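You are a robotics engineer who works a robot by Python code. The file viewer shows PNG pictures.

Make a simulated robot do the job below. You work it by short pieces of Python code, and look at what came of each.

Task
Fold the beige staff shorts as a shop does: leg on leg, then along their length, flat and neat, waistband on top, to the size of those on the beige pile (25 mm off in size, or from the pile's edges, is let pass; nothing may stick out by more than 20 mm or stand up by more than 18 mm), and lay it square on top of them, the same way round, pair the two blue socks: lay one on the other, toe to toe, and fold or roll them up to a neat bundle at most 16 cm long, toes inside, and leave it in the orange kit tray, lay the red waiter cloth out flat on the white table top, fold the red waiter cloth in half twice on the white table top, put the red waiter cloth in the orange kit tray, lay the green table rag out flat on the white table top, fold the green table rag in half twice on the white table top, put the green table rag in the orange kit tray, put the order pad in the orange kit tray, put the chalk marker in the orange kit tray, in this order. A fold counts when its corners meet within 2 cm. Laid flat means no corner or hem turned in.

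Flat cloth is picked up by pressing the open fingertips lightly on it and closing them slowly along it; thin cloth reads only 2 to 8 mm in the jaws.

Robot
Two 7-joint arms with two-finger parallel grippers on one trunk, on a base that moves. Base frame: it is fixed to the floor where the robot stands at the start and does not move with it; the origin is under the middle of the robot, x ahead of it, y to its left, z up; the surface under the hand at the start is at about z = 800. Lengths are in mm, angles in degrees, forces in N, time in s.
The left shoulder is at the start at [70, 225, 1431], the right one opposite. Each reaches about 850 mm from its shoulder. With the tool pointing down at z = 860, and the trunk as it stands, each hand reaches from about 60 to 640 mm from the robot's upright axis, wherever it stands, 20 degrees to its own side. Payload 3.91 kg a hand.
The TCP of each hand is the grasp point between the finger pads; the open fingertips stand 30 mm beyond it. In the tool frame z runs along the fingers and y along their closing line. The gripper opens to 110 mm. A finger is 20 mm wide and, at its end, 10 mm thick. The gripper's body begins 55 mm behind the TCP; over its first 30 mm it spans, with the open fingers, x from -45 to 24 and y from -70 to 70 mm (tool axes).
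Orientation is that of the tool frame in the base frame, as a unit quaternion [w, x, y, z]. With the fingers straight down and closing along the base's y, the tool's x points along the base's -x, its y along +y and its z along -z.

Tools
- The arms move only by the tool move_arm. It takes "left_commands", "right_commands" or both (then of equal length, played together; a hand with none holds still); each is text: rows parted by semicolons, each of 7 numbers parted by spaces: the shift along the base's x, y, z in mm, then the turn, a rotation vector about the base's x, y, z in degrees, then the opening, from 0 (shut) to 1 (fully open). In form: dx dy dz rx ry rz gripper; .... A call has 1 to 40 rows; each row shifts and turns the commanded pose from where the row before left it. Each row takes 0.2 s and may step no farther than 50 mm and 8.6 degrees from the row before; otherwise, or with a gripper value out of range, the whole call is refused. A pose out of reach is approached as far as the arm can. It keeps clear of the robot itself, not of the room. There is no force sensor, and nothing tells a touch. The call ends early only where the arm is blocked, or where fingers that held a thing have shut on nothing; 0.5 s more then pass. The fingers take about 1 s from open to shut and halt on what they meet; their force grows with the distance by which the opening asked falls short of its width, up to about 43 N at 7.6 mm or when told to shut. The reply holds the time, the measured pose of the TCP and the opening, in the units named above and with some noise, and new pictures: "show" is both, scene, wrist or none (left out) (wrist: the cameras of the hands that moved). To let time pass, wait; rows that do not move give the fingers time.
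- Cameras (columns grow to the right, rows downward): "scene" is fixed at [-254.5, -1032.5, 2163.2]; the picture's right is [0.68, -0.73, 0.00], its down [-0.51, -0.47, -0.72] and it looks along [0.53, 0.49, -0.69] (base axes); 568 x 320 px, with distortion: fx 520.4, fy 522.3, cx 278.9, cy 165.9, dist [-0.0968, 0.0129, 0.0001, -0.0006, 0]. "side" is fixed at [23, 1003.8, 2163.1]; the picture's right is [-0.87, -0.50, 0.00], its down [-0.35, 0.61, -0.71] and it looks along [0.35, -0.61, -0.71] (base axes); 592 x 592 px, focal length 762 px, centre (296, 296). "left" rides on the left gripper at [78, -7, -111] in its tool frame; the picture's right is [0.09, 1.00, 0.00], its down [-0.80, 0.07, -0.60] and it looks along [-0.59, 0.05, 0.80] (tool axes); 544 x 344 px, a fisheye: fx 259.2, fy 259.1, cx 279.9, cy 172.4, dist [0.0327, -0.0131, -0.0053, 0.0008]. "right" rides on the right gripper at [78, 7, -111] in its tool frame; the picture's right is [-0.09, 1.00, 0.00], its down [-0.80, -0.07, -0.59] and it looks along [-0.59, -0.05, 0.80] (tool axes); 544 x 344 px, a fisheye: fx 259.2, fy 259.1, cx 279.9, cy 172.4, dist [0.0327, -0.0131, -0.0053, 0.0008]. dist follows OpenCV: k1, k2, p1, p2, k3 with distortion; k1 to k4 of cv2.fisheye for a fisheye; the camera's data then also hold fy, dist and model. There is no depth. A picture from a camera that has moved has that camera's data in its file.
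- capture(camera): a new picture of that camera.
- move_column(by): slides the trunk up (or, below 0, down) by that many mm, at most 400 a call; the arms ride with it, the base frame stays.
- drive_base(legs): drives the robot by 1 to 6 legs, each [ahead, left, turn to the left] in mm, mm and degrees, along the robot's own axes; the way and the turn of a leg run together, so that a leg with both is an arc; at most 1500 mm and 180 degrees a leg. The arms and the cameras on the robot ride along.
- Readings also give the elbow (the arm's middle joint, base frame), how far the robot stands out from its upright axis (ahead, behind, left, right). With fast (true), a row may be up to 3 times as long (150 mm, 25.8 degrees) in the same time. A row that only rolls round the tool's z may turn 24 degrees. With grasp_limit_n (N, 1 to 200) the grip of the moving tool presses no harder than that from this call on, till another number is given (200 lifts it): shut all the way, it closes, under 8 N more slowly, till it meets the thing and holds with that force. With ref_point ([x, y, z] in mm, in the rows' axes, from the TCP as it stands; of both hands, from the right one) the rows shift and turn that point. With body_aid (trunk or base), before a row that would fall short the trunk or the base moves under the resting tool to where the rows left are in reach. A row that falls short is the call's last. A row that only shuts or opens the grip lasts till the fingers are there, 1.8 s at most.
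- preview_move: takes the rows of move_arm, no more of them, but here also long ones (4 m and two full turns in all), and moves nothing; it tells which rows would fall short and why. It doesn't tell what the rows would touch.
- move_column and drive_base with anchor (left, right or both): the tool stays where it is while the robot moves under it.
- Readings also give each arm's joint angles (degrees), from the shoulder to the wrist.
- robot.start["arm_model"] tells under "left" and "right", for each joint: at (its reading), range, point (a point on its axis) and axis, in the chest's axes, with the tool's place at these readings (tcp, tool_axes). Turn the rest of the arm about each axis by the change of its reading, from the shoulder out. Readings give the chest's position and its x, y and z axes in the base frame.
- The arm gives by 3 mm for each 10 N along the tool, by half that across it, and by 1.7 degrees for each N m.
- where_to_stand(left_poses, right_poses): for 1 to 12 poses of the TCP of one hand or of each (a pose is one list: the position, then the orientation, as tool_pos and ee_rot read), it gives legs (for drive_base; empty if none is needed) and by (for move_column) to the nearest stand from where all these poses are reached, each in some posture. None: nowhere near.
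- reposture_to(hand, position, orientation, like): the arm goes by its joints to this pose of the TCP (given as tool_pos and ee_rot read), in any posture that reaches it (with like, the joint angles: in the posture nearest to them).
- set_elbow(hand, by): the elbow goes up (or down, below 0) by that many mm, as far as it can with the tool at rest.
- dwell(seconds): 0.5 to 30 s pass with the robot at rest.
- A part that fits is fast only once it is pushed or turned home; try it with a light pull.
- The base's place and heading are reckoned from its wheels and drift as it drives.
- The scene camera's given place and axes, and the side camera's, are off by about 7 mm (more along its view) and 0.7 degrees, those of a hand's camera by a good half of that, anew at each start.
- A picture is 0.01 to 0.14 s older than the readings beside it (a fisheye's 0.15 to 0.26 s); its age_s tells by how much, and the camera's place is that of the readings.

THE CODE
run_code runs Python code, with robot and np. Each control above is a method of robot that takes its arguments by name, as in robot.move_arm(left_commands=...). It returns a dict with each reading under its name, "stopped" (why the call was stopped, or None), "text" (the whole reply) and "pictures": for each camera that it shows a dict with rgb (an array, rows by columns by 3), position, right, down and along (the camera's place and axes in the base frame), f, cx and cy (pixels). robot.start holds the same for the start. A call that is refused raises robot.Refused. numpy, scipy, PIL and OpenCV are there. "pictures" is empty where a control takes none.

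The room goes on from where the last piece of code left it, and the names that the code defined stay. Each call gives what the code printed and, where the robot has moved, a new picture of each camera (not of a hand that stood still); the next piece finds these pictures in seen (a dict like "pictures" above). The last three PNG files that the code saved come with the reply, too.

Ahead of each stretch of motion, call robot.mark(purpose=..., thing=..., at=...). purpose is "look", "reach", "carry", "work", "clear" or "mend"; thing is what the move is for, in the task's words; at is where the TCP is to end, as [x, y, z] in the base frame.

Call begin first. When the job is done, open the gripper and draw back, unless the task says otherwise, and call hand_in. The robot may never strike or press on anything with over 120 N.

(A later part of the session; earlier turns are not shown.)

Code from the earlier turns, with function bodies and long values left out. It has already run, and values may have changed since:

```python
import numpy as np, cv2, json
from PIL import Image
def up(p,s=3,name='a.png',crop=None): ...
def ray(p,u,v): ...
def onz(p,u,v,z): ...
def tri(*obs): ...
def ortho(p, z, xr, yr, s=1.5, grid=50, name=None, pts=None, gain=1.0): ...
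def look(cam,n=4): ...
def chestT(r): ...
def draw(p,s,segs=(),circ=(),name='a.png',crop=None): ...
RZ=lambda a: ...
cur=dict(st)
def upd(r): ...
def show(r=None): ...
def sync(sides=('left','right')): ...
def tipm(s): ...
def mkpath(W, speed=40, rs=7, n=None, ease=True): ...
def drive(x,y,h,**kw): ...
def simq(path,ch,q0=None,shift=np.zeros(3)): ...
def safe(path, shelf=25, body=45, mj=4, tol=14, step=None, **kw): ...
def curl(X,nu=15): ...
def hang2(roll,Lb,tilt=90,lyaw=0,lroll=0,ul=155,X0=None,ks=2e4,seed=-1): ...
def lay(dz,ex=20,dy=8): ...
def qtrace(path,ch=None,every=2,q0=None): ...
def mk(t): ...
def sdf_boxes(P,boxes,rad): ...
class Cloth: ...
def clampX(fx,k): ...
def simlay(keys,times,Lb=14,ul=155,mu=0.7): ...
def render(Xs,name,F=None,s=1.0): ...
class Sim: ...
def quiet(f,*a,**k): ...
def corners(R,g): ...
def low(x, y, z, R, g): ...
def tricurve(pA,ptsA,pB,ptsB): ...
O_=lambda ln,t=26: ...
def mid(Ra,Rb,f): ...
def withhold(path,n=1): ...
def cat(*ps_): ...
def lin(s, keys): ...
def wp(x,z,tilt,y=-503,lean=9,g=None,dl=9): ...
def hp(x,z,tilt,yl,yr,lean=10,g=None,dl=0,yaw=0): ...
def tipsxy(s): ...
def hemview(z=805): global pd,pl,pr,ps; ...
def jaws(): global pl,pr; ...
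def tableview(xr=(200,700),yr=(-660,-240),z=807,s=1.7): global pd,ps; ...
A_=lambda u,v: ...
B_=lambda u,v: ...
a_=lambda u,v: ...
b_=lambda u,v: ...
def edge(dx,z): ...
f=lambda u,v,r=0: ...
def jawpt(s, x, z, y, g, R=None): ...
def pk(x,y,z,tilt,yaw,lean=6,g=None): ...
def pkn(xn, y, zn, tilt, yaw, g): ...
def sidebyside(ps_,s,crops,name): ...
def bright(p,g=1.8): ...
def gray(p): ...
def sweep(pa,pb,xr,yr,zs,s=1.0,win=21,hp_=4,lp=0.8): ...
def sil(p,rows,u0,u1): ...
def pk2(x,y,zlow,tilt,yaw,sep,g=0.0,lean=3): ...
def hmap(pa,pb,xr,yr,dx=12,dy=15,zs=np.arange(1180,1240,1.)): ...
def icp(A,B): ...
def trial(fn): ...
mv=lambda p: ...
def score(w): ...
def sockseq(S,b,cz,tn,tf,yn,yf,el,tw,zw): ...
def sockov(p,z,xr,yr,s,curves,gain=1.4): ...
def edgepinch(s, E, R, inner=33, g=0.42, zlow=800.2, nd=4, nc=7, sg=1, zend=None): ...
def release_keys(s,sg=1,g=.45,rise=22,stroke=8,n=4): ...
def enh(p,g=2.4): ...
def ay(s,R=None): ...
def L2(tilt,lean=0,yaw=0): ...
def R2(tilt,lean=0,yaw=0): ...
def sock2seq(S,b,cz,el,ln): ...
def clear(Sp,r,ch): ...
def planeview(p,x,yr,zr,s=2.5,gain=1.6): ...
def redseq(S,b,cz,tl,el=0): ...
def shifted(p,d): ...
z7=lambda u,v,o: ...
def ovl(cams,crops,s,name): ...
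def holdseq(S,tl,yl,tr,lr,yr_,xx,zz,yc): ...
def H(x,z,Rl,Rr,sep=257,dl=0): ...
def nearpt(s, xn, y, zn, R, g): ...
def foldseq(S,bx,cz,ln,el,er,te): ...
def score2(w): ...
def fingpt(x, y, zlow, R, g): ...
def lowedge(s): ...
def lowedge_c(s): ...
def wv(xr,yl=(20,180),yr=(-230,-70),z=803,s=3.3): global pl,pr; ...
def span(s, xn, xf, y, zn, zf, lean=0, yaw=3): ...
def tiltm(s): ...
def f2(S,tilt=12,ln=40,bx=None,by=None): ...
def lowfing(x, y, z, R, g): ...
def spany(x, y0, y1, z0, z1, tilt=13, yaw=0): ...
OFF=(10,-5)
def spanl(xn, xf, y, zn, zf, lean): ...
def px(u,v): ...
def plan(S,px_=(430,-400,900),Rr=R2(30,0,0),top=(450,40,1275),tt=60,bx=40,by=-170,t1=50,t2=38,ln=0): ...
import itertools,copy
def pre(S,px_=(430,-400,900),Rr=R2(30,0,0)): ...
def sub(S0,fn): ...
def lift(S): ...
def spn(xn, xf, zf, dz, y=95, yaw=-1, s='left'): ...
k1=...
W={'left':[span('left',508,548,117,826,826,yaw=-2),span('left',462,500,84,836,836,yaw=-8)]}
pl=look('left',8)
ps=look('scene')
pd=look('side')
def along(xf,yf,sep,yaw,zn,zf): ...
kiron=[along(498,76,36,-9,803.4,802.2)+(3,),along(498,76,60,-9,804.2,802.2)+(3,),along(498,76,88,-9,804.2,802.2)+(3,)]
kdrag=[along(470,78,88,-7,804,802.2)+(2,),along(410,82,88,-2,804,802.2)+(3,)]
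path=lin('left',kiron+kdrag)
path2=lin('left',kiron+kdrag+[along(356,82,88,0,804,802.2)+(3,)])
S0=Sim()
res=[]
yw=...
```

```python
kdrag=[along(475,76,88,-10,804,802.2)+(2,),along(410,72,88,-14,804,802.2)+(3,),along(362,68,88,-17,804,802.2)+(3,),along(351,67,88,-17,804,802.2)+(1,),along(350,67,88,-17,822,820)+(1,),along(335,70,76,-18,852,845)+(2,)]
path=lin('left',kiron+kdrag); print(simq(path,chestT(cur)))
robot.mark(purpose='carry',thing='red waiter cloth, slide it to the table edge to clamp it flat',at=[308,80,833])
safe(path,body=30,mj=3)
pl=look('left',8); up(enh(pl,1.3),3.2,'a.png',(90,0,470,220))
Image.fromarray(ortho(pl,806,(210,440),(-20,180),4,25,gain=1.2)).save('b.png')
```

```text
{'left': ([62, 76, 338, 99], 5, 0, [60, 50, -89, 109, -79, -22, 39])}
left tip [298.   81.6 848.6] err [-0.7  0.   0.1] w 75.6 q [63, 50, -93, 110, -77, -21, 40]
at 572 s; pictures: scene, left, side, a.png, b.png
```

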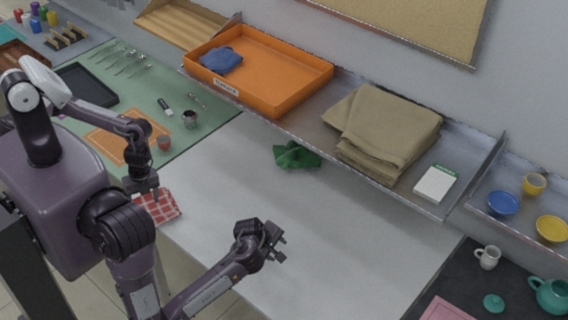

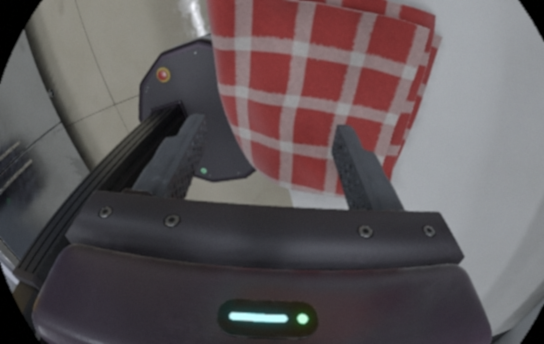

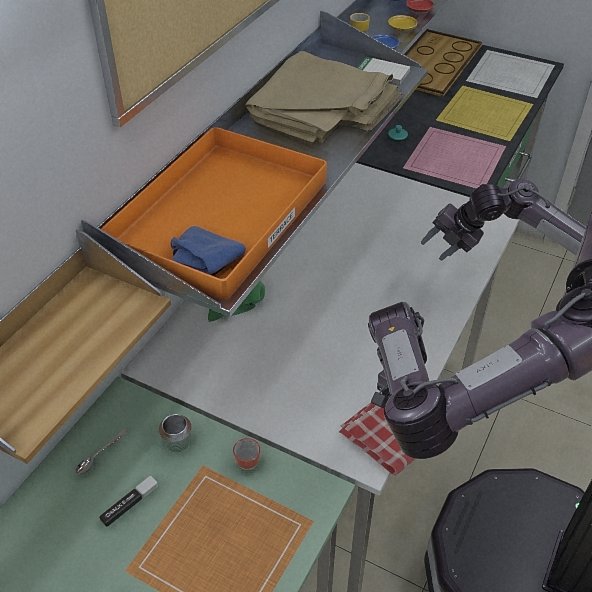

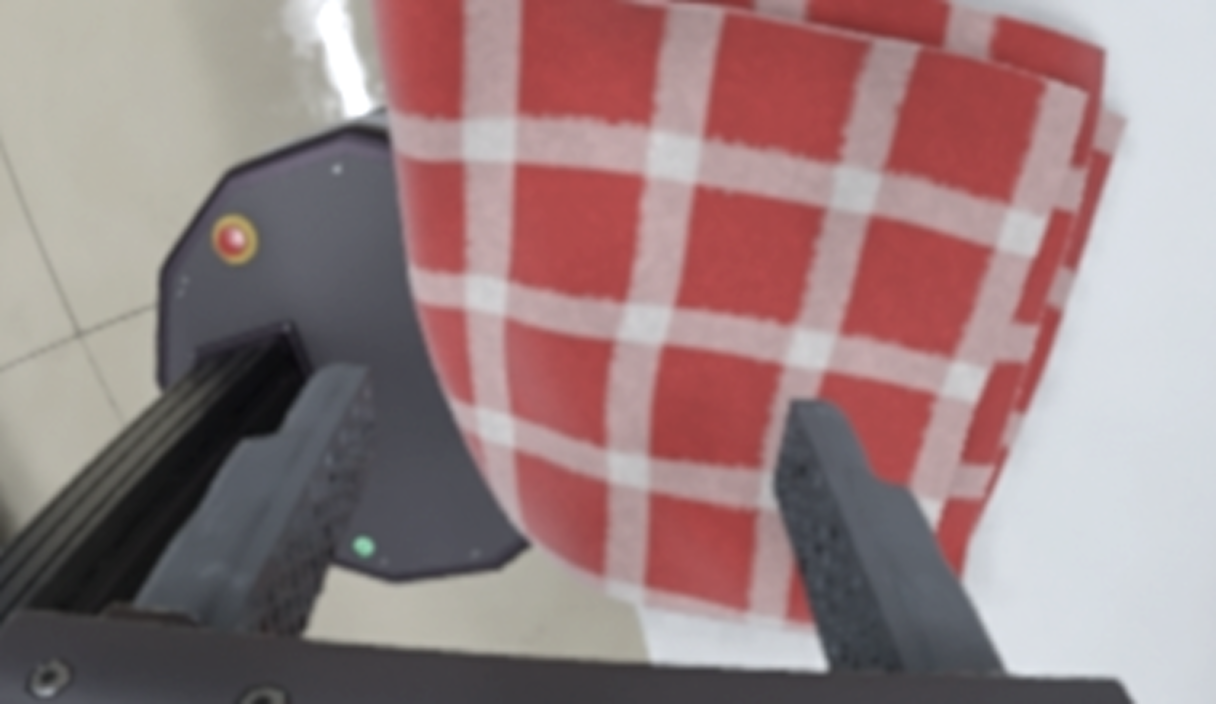

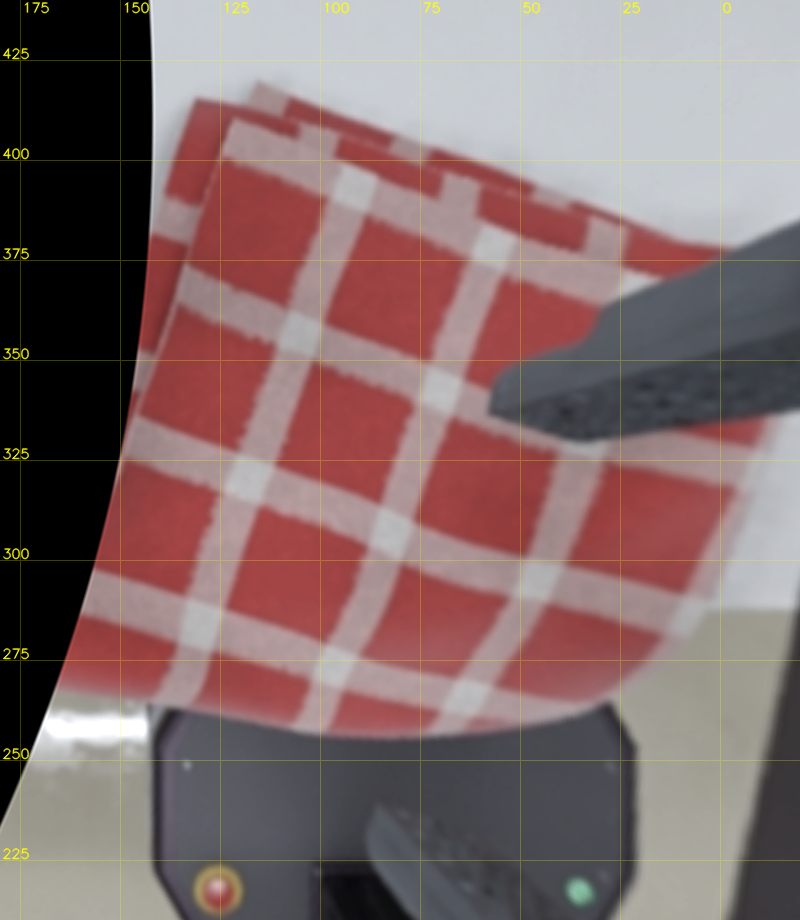

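```python
robot.mark(purpose='reach',thing='red waiter cloth, overhanging edge',at=[255,95,812])
drive(-106,-120,0)
W={'left':[((205,98,850),L2(30,0,-21),.7),((190,108,822),L2(58,0,-23),.7),((195,112,795),L2(72,0,-24),.7)]}
path=mkpath(W,speed=25,rs=7.5); print(len(path['left'][0]),simq(path,chestT(cur)))
safe(path,body=30,mj=3,step=5)
pl=look('left',6); up(enh(pl,1.3),2.6,'a.png')
ps=look('scene'); pd=look('side'); sidebyside([enh(ps,1.3),enh(pd,1.3)],6,[(95,155,215,265),(330,390,450,500)],'c.png')
```

```text
left [244.2, 80.5, 878.8] w 75.6 q [62.5, 50.5, -92.6, 109.8, -76.9, -20.7, 39.9]
right [358.5, -401.0, 926.3] w 49.4 q [-10.5, 8.6, 15.2, 115.4, -51.6, -69.3, -46.6]
base [-99.9, -120.8, -0.2] chest [-100.8, -119.4, 1318.6] t 573.8
12 {'left': ([285, 99, 586, 99], 7, 0, [15, 56, -117, 88, 77, 1, -34])}
left tip [206.7  98.1 850. ] err [0.1 1.  0. ] w 75.6 q [45, 81, -107, 132, -2, -41, -15]
left tip [191.8 109.7 811.9] err [ 0.7 -0.1 -0.1] w 75.6 q [21, 63, -121, 102, 70, -4, -39]
left tip [195.7 112.9 794.4] err [ 0.7  0.9 -0.6] w 75.6 q [12, 56, -113, 88, 75, 4, -34]
at 578 s; pictures: scene, right, left, side, a.png, c.png
```

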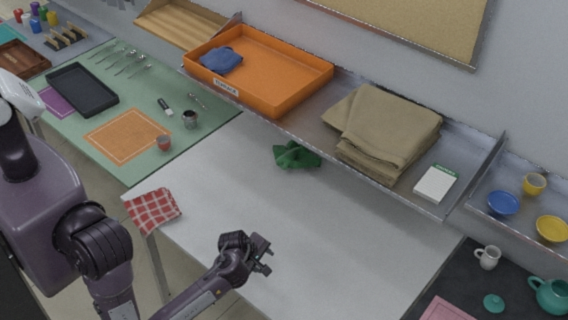

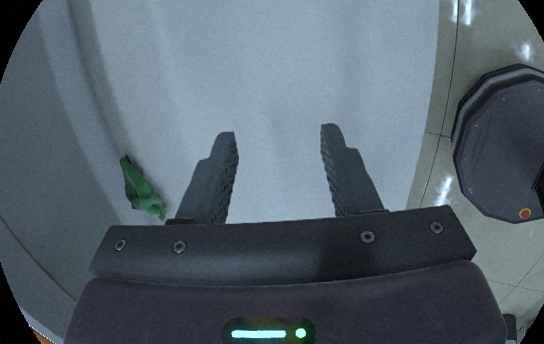

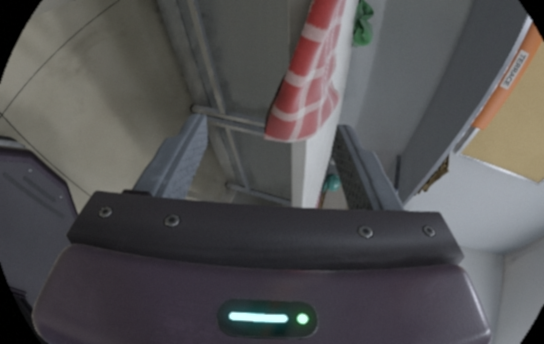

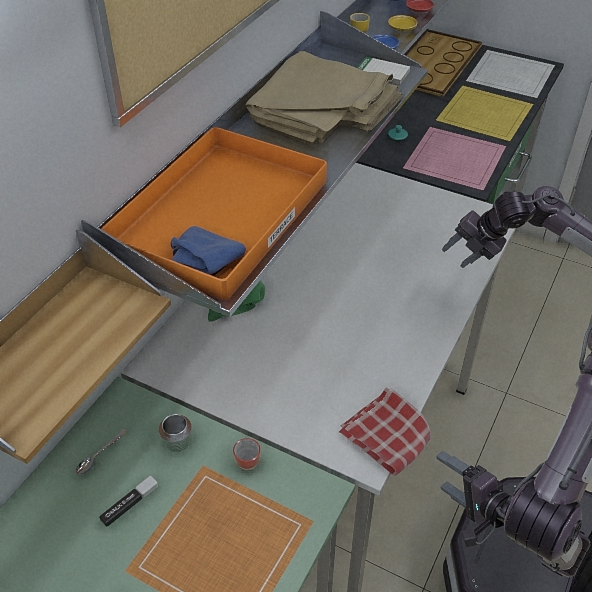

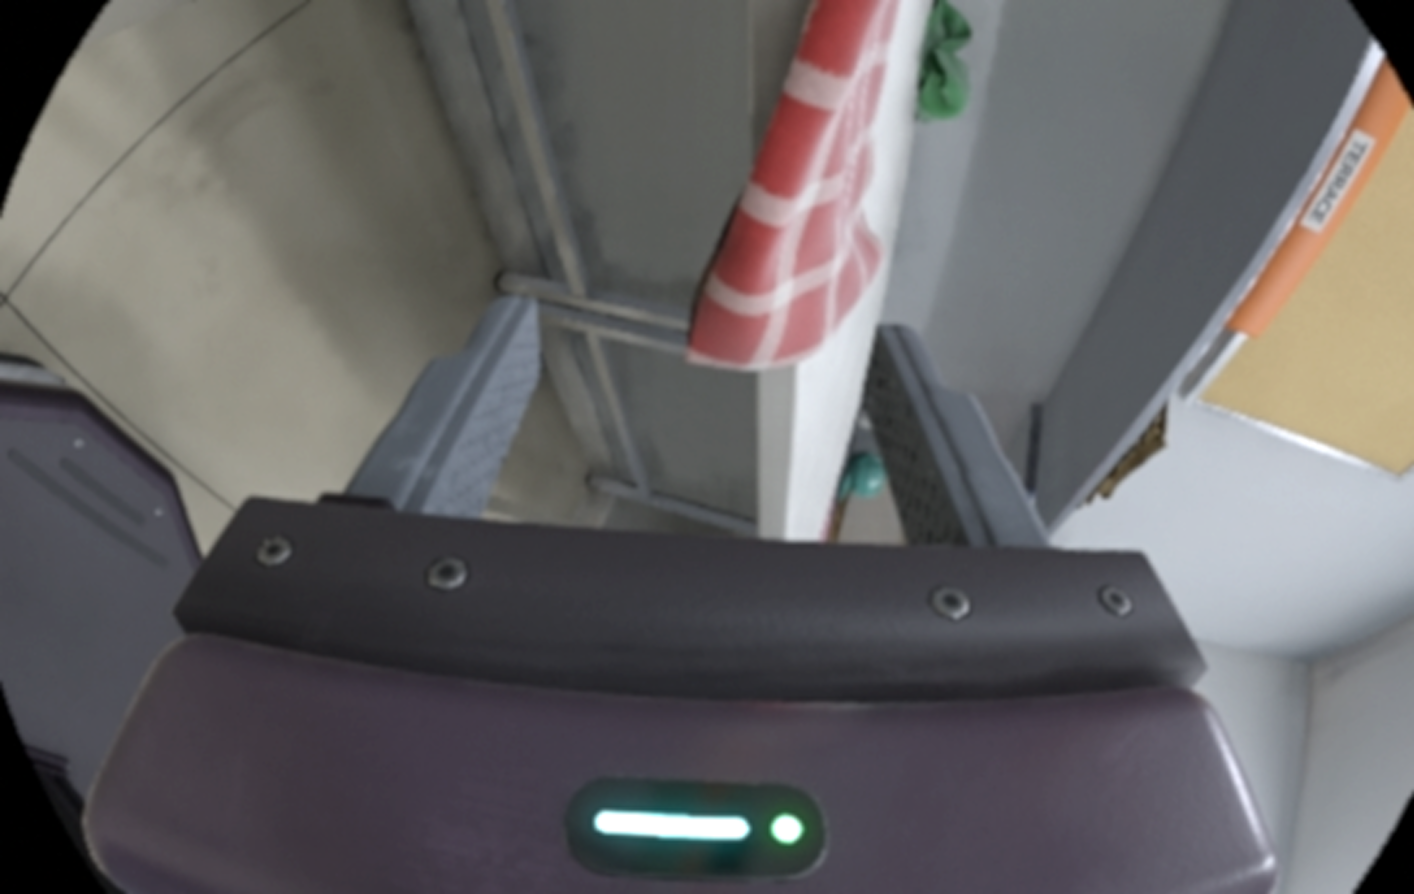

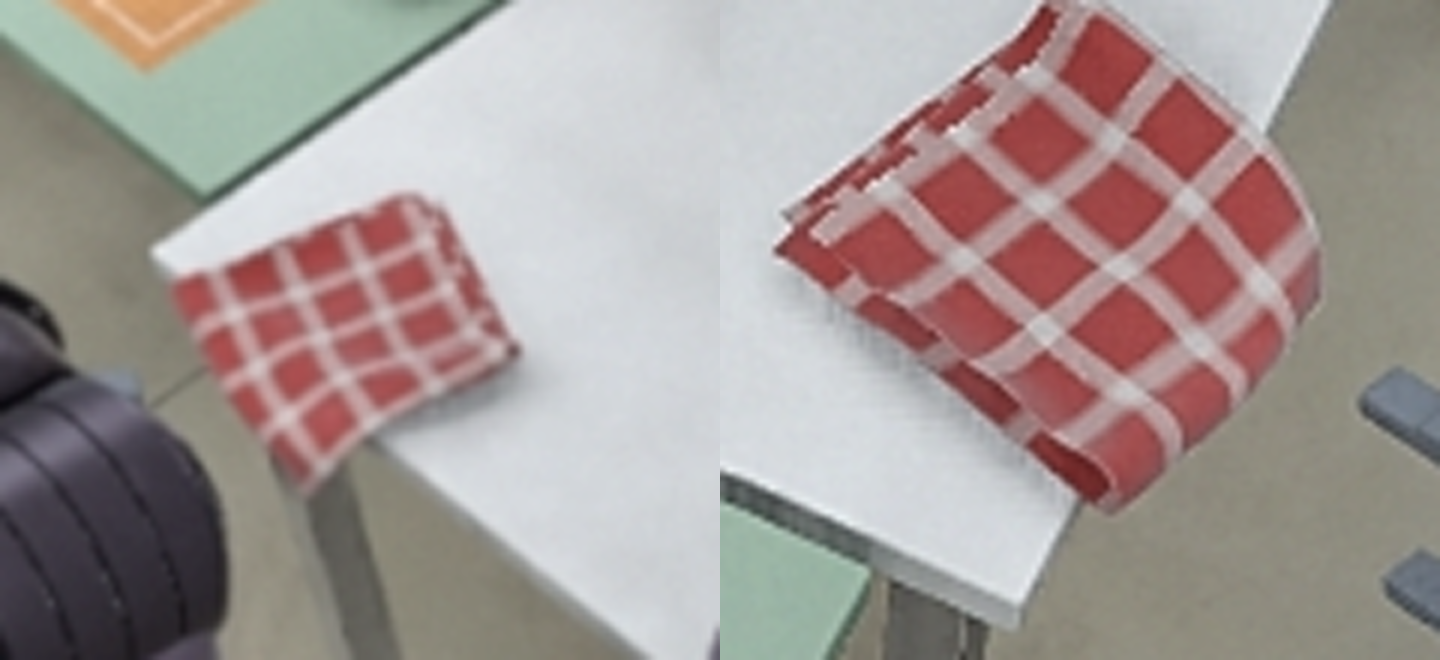

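```python
pss=shifted(ps,OFF); pds=shifted(pd,OFF)
def S_(u,v): return (pss,95+u/6-.5,155+v/6-.5)
def D_(u,v): return (pds,330+(u-720)/6-.5,390+v/6-.5)
def W_(u,v): return (pl,u/2.6-.5,v/2.6-.5)
for n,o in(('x2,5',(S_(260,370),D_(1200,342))),('x3,5',(S_(285,417),D_(1268,285))),('x1,5',(S_(232,318),D_(1128,395))),
           ('nose2',(S_(222,390),W_(742,195))),('nose3',(S_(260,440),W_(708,285))),('nose1',(S_(193,337),W_(787,72))),('spine',(S_(303,495),W_(690,358))),('x2,5w',(S_(260,370),D_(1200,342),W_(822,198)))):
    print(n,tri(*o))
print('table edge',[onz(pl,u/2.6,v/2.6,800).round(1) for u,v in((796,380),(790,460),(787,530))])
print([onz(pds,330+(u-720)/6,390+v/6,800).round(1) for u,v in((1075,505),(1270,130))], onz(pss,95+372/6,155+440/6,800).round(1))
```

```text
x2,5 (array([271. ,  89.3, 800.2]), [0.7, 0.7])
x3,5 (array([260.6,  53.4, 797.3]), [0.2, 0.2])
x1,5 (array([281.7, 126.6, 807.6]), [1.7, 1.7])
nose2 (array([253. , 107.3, 784.2]), [0.7, 0.7])
nose3 (array([249.8,  70.4, 772.8]), [0.5, 0.5])
nose1 (array([261.5, 143.9, 794.3]), [0.9, 0.9])
spine (array([247.5,  29.6, 762.7]), [1.9, 1.9])
x2,5w (array([272.3,  91.7, 802. ]), [3.6, 1.5, 4.5])
table edge [array([274.1,  -3.2, 800. ]), array([274.8, -73.1, 800. ]), array([ 284.6, -184.2,  800. ])]
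[array([281.2, 170.7, 800. ]), array([284.5,  -6.8, 800. ])] [ 2.824e+02 -7.000e-01  8.000e+02]
at 578 s; pictures: none, as the robot has not moved
```

```python
ovl([pds,pds],[(360,400,480,520),(330,400,450,520)],6,'a.png')
segs=[(np.array([x,-150,800.]),np.array([x,220,800.])) for x in(280,289)]
draw(enh(pl,1.3),3,segs+[(np.array([289,y,800.]),np.array([289,y,780.])) for y in(-100,0)],(),'b.png',(200,0,420,220))
```

```text
at 578 s; pictures: a.png, b.png
```

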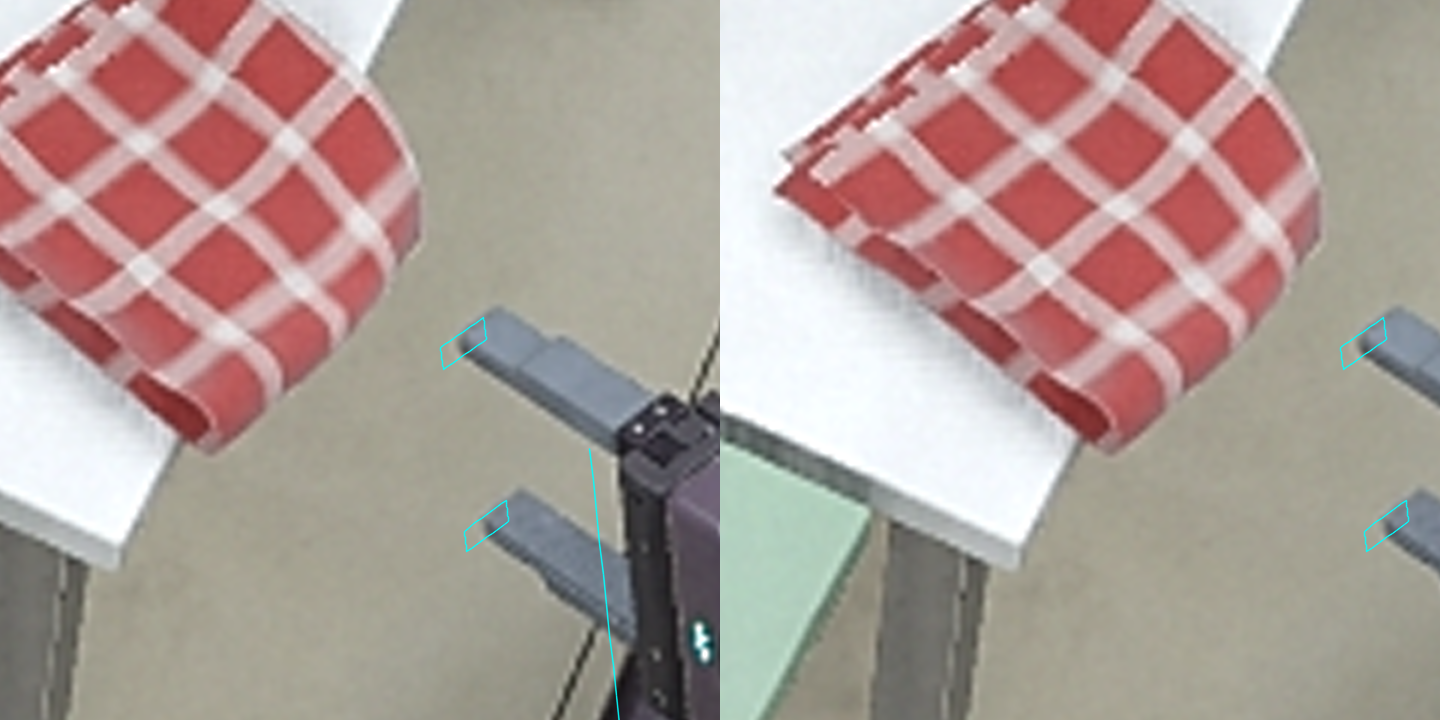

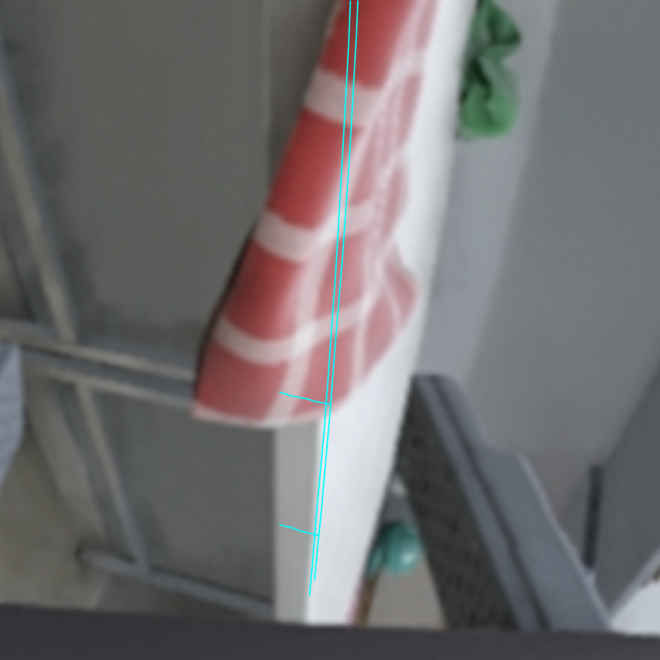

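```python
OFF=(16,-3)
R_=L2(71,0,-23)
kl=[((228,104,796),R_,.7,2),((262,92,796),R_,.7,2),((280,86,797),R_,.66,2),((282,85,803),R_,0,6),(None,None,None,2)]
path=lin('left',kl); print(simq(path,chestT(cur)))
safe(path,body=30,mj=3)
pl=look('left',6); up(enh(pl,1.3),2.6,'a.png')
ps=look('scene'); pd=look('side'); sidebyside([enh(ps,1.3),enh(pd,1.3)],6,[(95,155,215,265),(330,390,450,500)],'c.png')
```

```text
{'left': ([440, 70, 645, 99], 11, 0, [22, 55, -109, 92, 63, -4, -34])}
left tip [282.8  84.7 802.6] err [ 0.7 -0.3 -0.6] w 12.2 q [18, 56, -104, 92, 62, -2, -36]
at 581 s; pictures: scene, left, side, a.png, c.png
```

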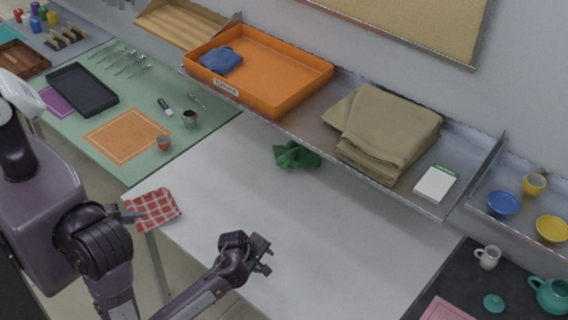

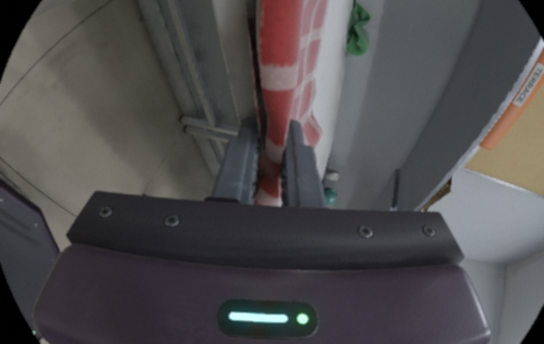

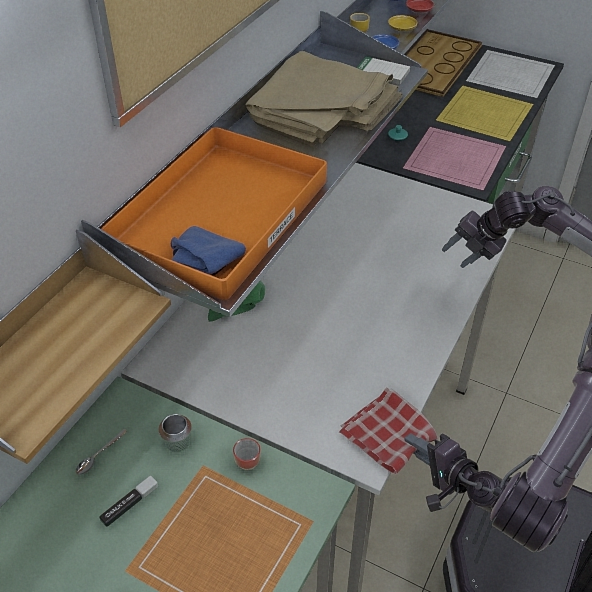

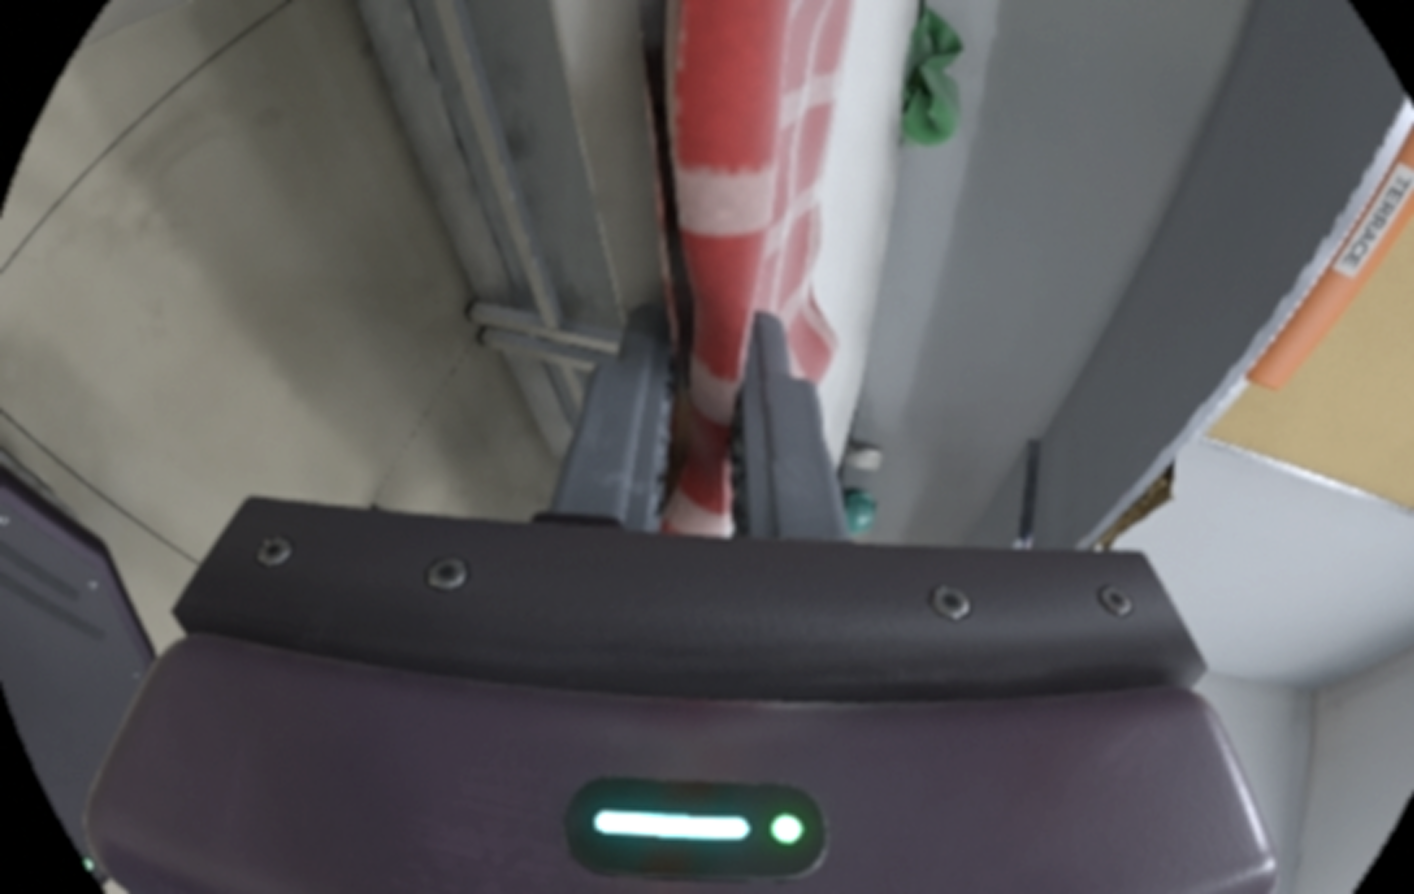

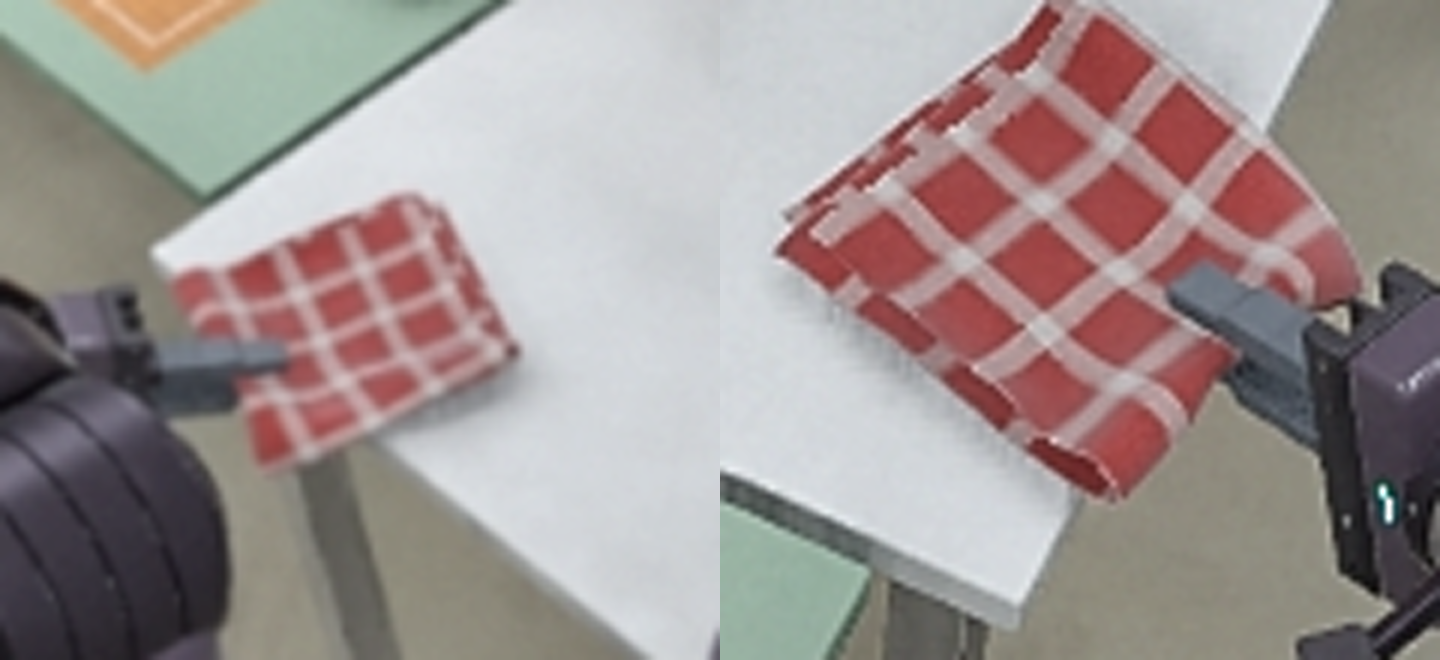

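```python
S0=Sim(); S0.rep=lambda *a:None
W_l0={'left':[((290,85,835),L2(70,0,-23),0),((335,80,930),L2(62,0,-22),0)]}
W_l1={'left':[((380,60,1130),L2(58,0,-21),0),((430,10,1270),L2(58,2,-20),0),((470,-40,1375),L2(62,4,-20),0)]}
def fn(S): S.arms(W_l0,'l0'); S.col(120); S.arms(W_l1,'l1')
w,log,S1=sub(S0,fn); print(w,log)
res=[]
for bx,by in itertools.product((40,80,110),(-120,-170,-220)):
    def fn(S):
        S.drive(bx,by,0)
        S.arms({'left':[((750,-110,1375),L2(62,2,-10),0),((850,-113,1320),L2(58,0,-5),0),((835,-113,1250),L2(50,0,-5),0),((795,-113,1178),L2(36,0,-5),0)]},'drape')
        S.arms({'left':[((790,-113,1185),L2(30,0,-5),.35),((760,-113,1175),L2(16,0,-5),.35),((755,-113,1250),L2(30,0,-5),.35)]},'rel')
    w,log,S=sub(S1,fn); res.append((w['mj'],w['shelf'],w['body'],w['err'],bx,by,[(t,o['left'][0][0],o['left'][1],o.get('right',[[0]])[0][0]) for t,o in log],log[-2][1]['left'][3]))
for r in sorted(res,reverse=True): print(r)
```

```text
{'shelf': 202, 'table': 68, 'body': 86, 'mj': 8, 'err': 0} [('l0', {'left': ([321, 68, 590, 99], 19, 0, [34, 77, -99, 124, 37, -21, -36])}), ('col', {'left': ([285, 99, 585, 99], 20, 0, [34, 77, -99, 124, 37, -21, -36]), 'right': ([202, 99, 507, 86], 28, 0, [-10, 9, 15, 115, -52, -69, -47])}), ('l1', {'left': ([243, 99, 454, 99], 8, 0, [83, 54, -63, 125, -61, -32, 35])})]
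(5, 23, 86, 0, 40, -170, [('drive', 179, 19, 61), ('drape', 23, 22, 0), ('rel', 28, 5, 0)], [80, 11, -74, 51, -60, -33, 19])
(4, 23, 86, 0, 40, -220, [('drive', 179, 19, 61), ('drape', 23, 22, 0), ('rel', 28, 4, 0)], [79, 19, -73, 56, -60, -31, 17])
(0, 23, 86, 0, 40, -120, [('drive', 179, 19, 61), ('drape', 23, 21, 0), ('rel', 28, 0, 0)], [82, 3, -75, 43, -59, -33, 19])
(0, 21, 86, 0, 80, -120, [('drive', 158, 19, 21), ('drape', 23, 19, 0), ('rel', 28, 0, 0)], [80, 9, -75, 59, -64, -37, 29])
(0, 21, 86, 0, 80, -170, [('drive', 158, 19, 21), ('drape', 23, 19, 0), ('rel', 28, 0, 0)], [79, 17, -74, 65, -64, -36, 28])
(0, 21, 86, 0, 80, -220, [('drive', 158, 19, 21), ('drape', 23, 19, 0), ('rel', 28, 0, 0)], [78, 25, -73, 70, -64, -34, 25])
(0, -8, 86, 0, 110, -120, [('drive', 146, 19, -8), ('drape', 23, 14, 0), ('rel', 28, 0, 0)], [79, 13, -76, 68, -68, -39, 36])
(0, -8, 86, 0, 110, -170, [('drive', 146, 19, -8), ('drape', 23, 16, 0), ('rel', 28, 0, 0)], [78, 21, -75, 74, -68, -38, 34])
(0, -8, 86, 0, 110, -220, [('drive', 146, 19, -8), ('drape', 23, 17, 0), ('rel', 28, 0, 0)], [77, 29, -74, 79, -67, -36, 31])
at 581 s; pictures: none, as the robot has not moved
```

```python
robot.mark(purpose='carry',thing='red waiter cloth, to the orange kit tray',at=[780,-113,1200])
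safe(mkpath(W_l0,speed=25),body=30,mj=3)
print(cur['left_grip_width'])
if cur['left_grip_width']>8:
    upd(robot.move_column(by=120)); sync(); show()
    pl=look('left',4); up(enh(pl,1.3),2.4,'a.png')
    ps=look('scene'); pd=look('side'); sidebyside([enh(ps,1.3),enh(pd,1.3)],4.5,[(70,90,220,240),(280,290,430,440)],'c.png')
```

```text
left tip [335.   80.2 929.4] err [-0.   0.4 -0.8] w 11.3 q [32, 77, -97, 124, 36, -20, -36]
11.3
left [311.5, 90.0, 1062.8] w 11.3 q [34.9, 76.8, -100.2, 123.7, 36.8, -20.2, -36.0]
right [359.0, -400.8, 1045.6] w 49.4 q [-10.6, 8.6, 15.2, 115.5, -51.9, -69.3, -46.4]
base [-99.7, -120.8, -0.2] chest [-99.5, -118.9, 1438.2] t 585.0
at 586 s; pictures: scene, right, left, side, a.png, c.png
```

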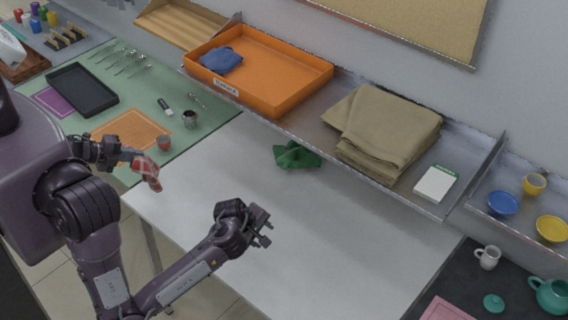

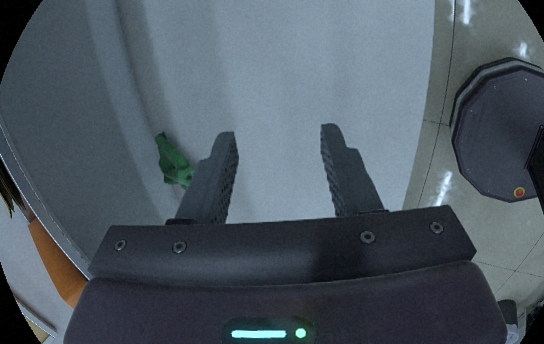

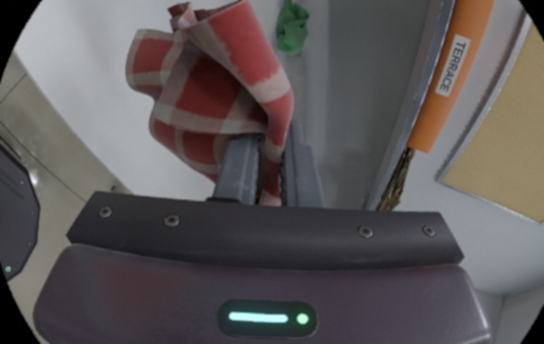

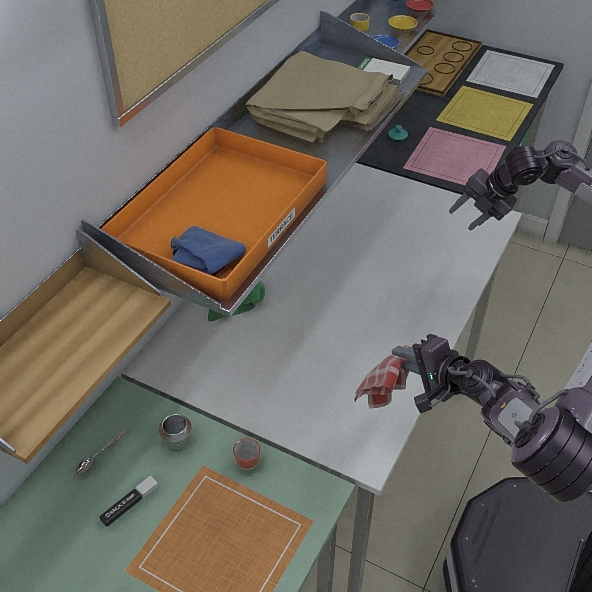

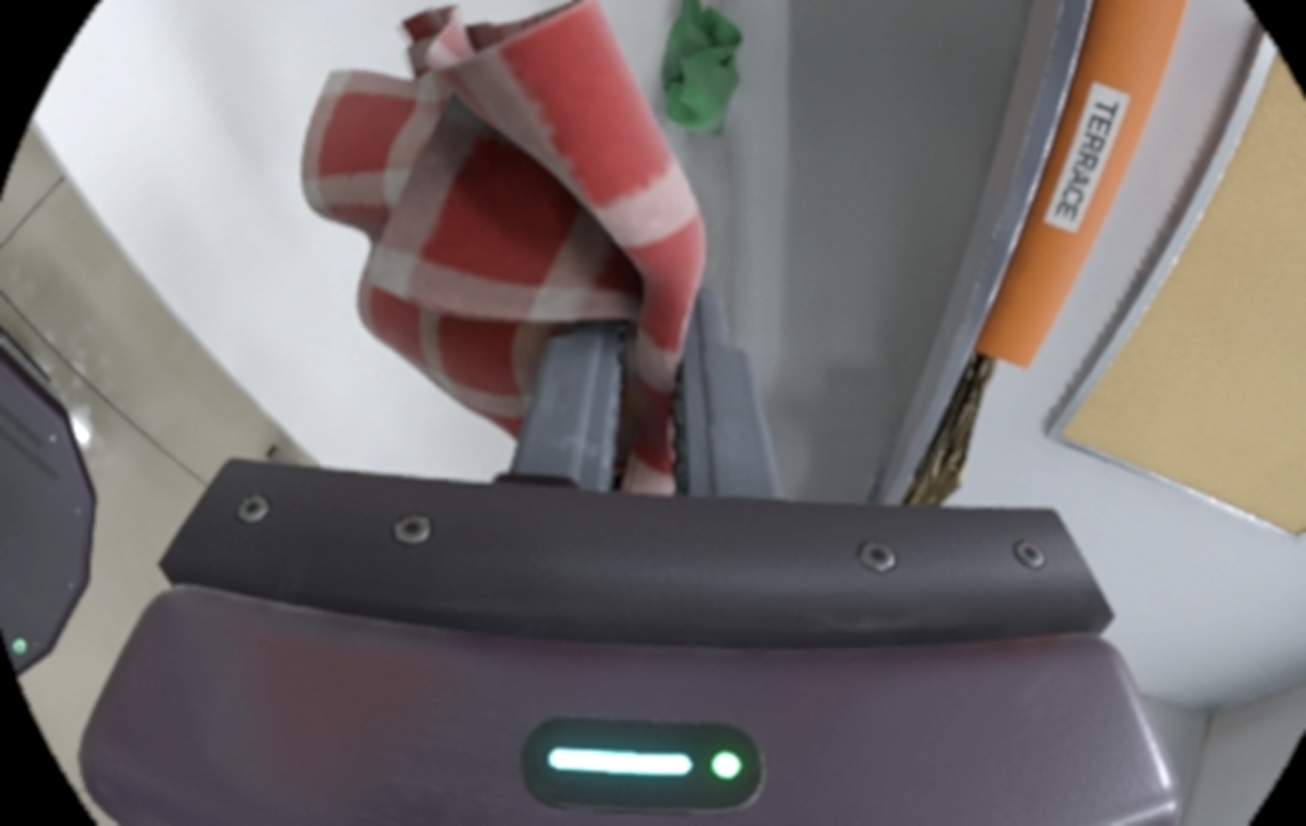

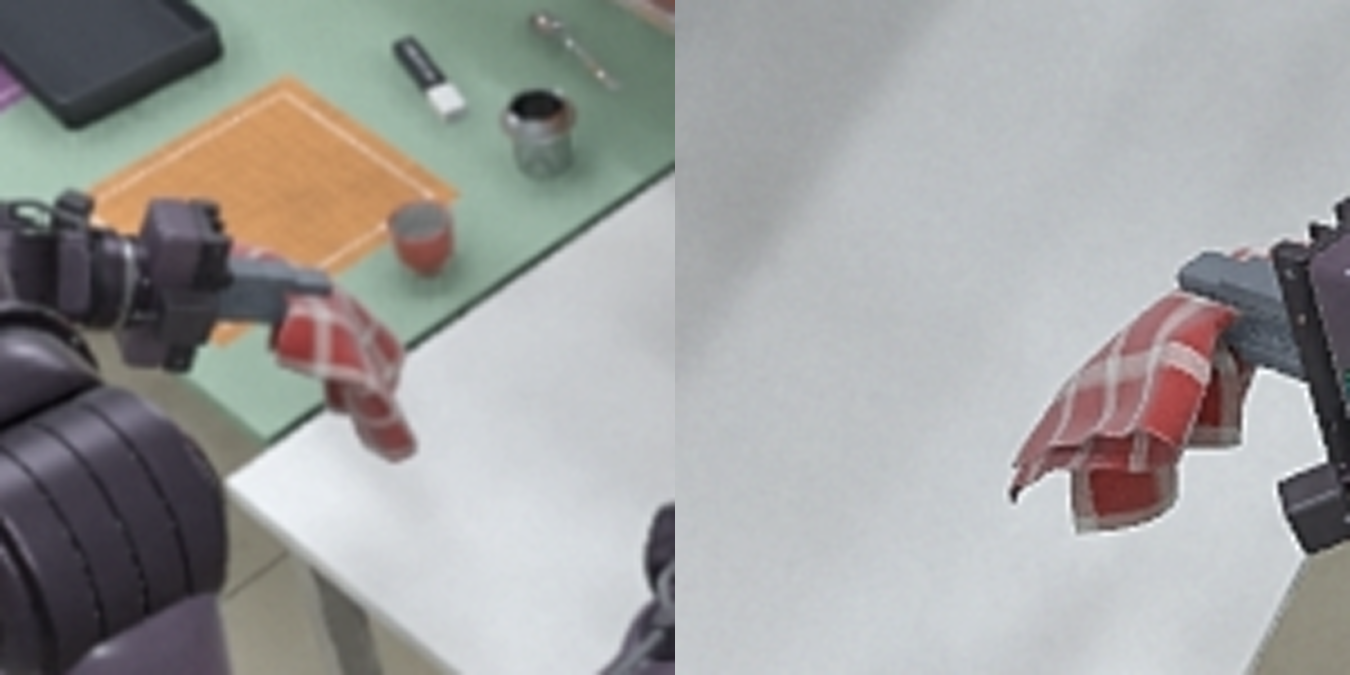

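```python
pl=look('left',8); ps=look('scene',8); pd=look('side',8)
up(enh(pl,1.5),5,'a.png',(110,0,330,210))
sidebyside([enh(ps,1.3),enh(pd,1.3)],10,[(110,135,180,205),(345,345,415,415)],'c.png')
```

```text
at 586 s; pictures: a.png, c.png
```

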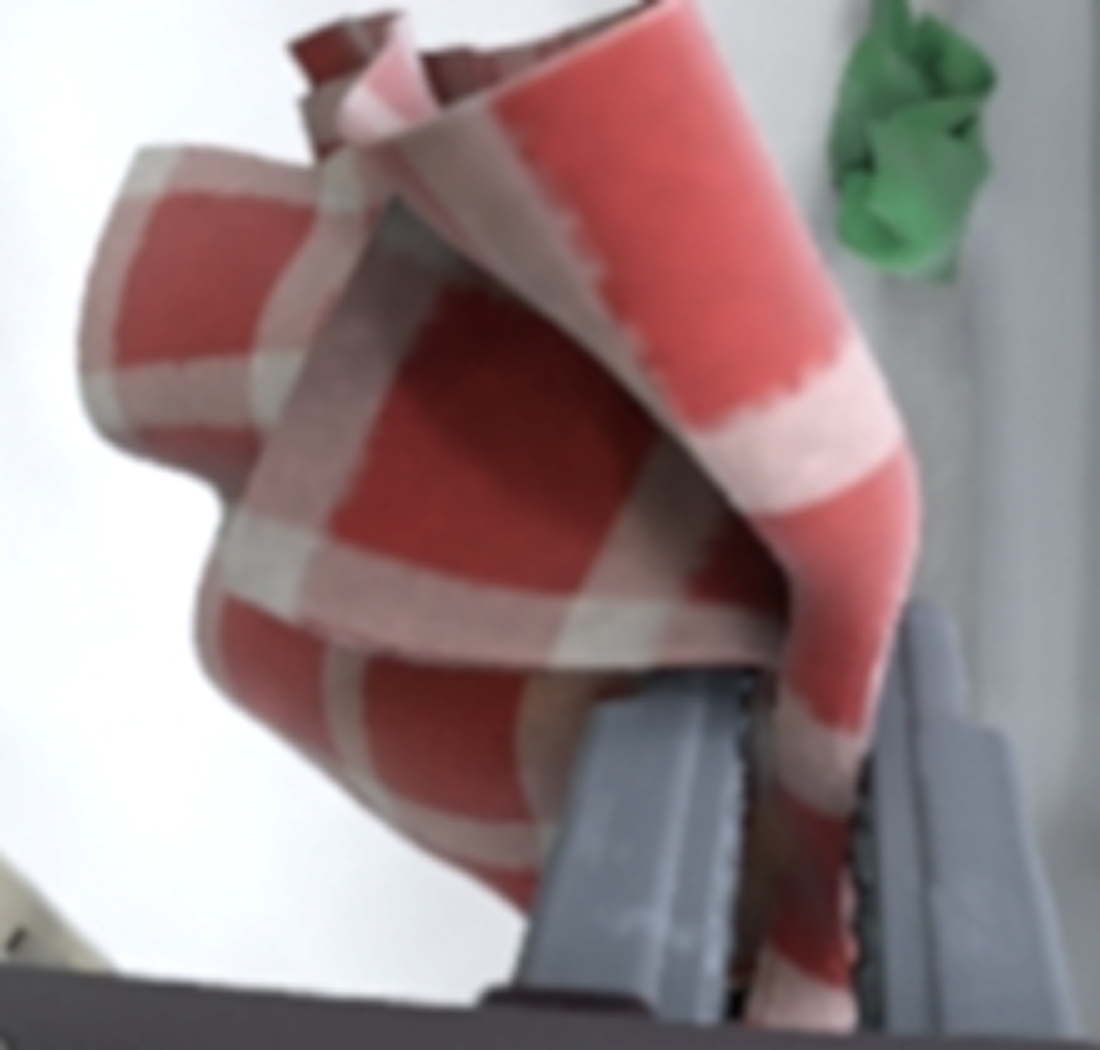

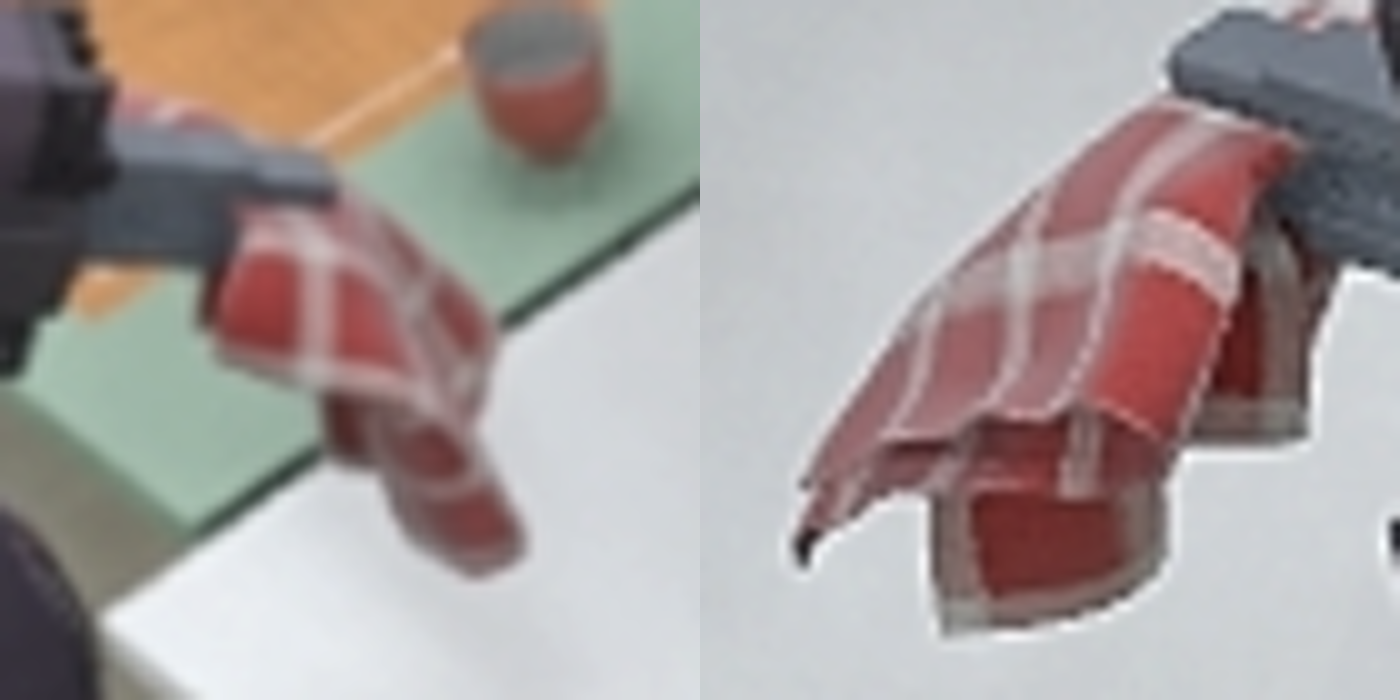

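```python
pss=shifted(ps,OFF); pds=shifted(pd,OFF); T=tipm('left'); Q=RZ(-22)
def S_(u,v): return (pss,110+u/10-.5,135+v/10-.5)
def D_(u,v): return (pds,345+(u-700)/10-.5,345+v/10-.5)
def W_(u,v): return (pl,110+u/5-.5,v/5-.5)
for n,o in(('base far corner',(W_(145,148),D_(945,635),S_(490,578))),('base near-left',(W_(222,585),D_(1308,437))),('top near-left',(W_(680,3),D_(1168,440))),('top far corners',(W_(292,45),D_(803,565)))):
    X,e=tri(*o); print(n,(Q.T@(X-T)).round(0),e)
for n,(u,v),ys in(('spine near',(215,350),(-60,-75)),('spine far',(525,545),(-30,-50,-70))):
    o,d=ray(*S_(u,v)); o2=Q.T@(o-T); d2=Q.T@d; print(n,[(o2+d2*(y-o2[1])/d2[1]).round(0) for y in ys])
```

```text
base far corner [  39.   29. -195.] [20.0, 9.9, 15.1]
base near-left [-38.   9. -56.] [0.5, 0.5]
top near-left [-56.  72.  16.] [1.7, 1.7]
top far corners [  37.   66. -127.] [0.0, 0.0]
spine near [array([-41., -60.,  10.]), array([-42., -75.,  24.])]
spine far [array([  39.,  -30., -142.]), array([  36.,  -50., -121.]), array([  34.,  -70., -100.])]
at 586 s; pictures: none, as the robot has not moved
```

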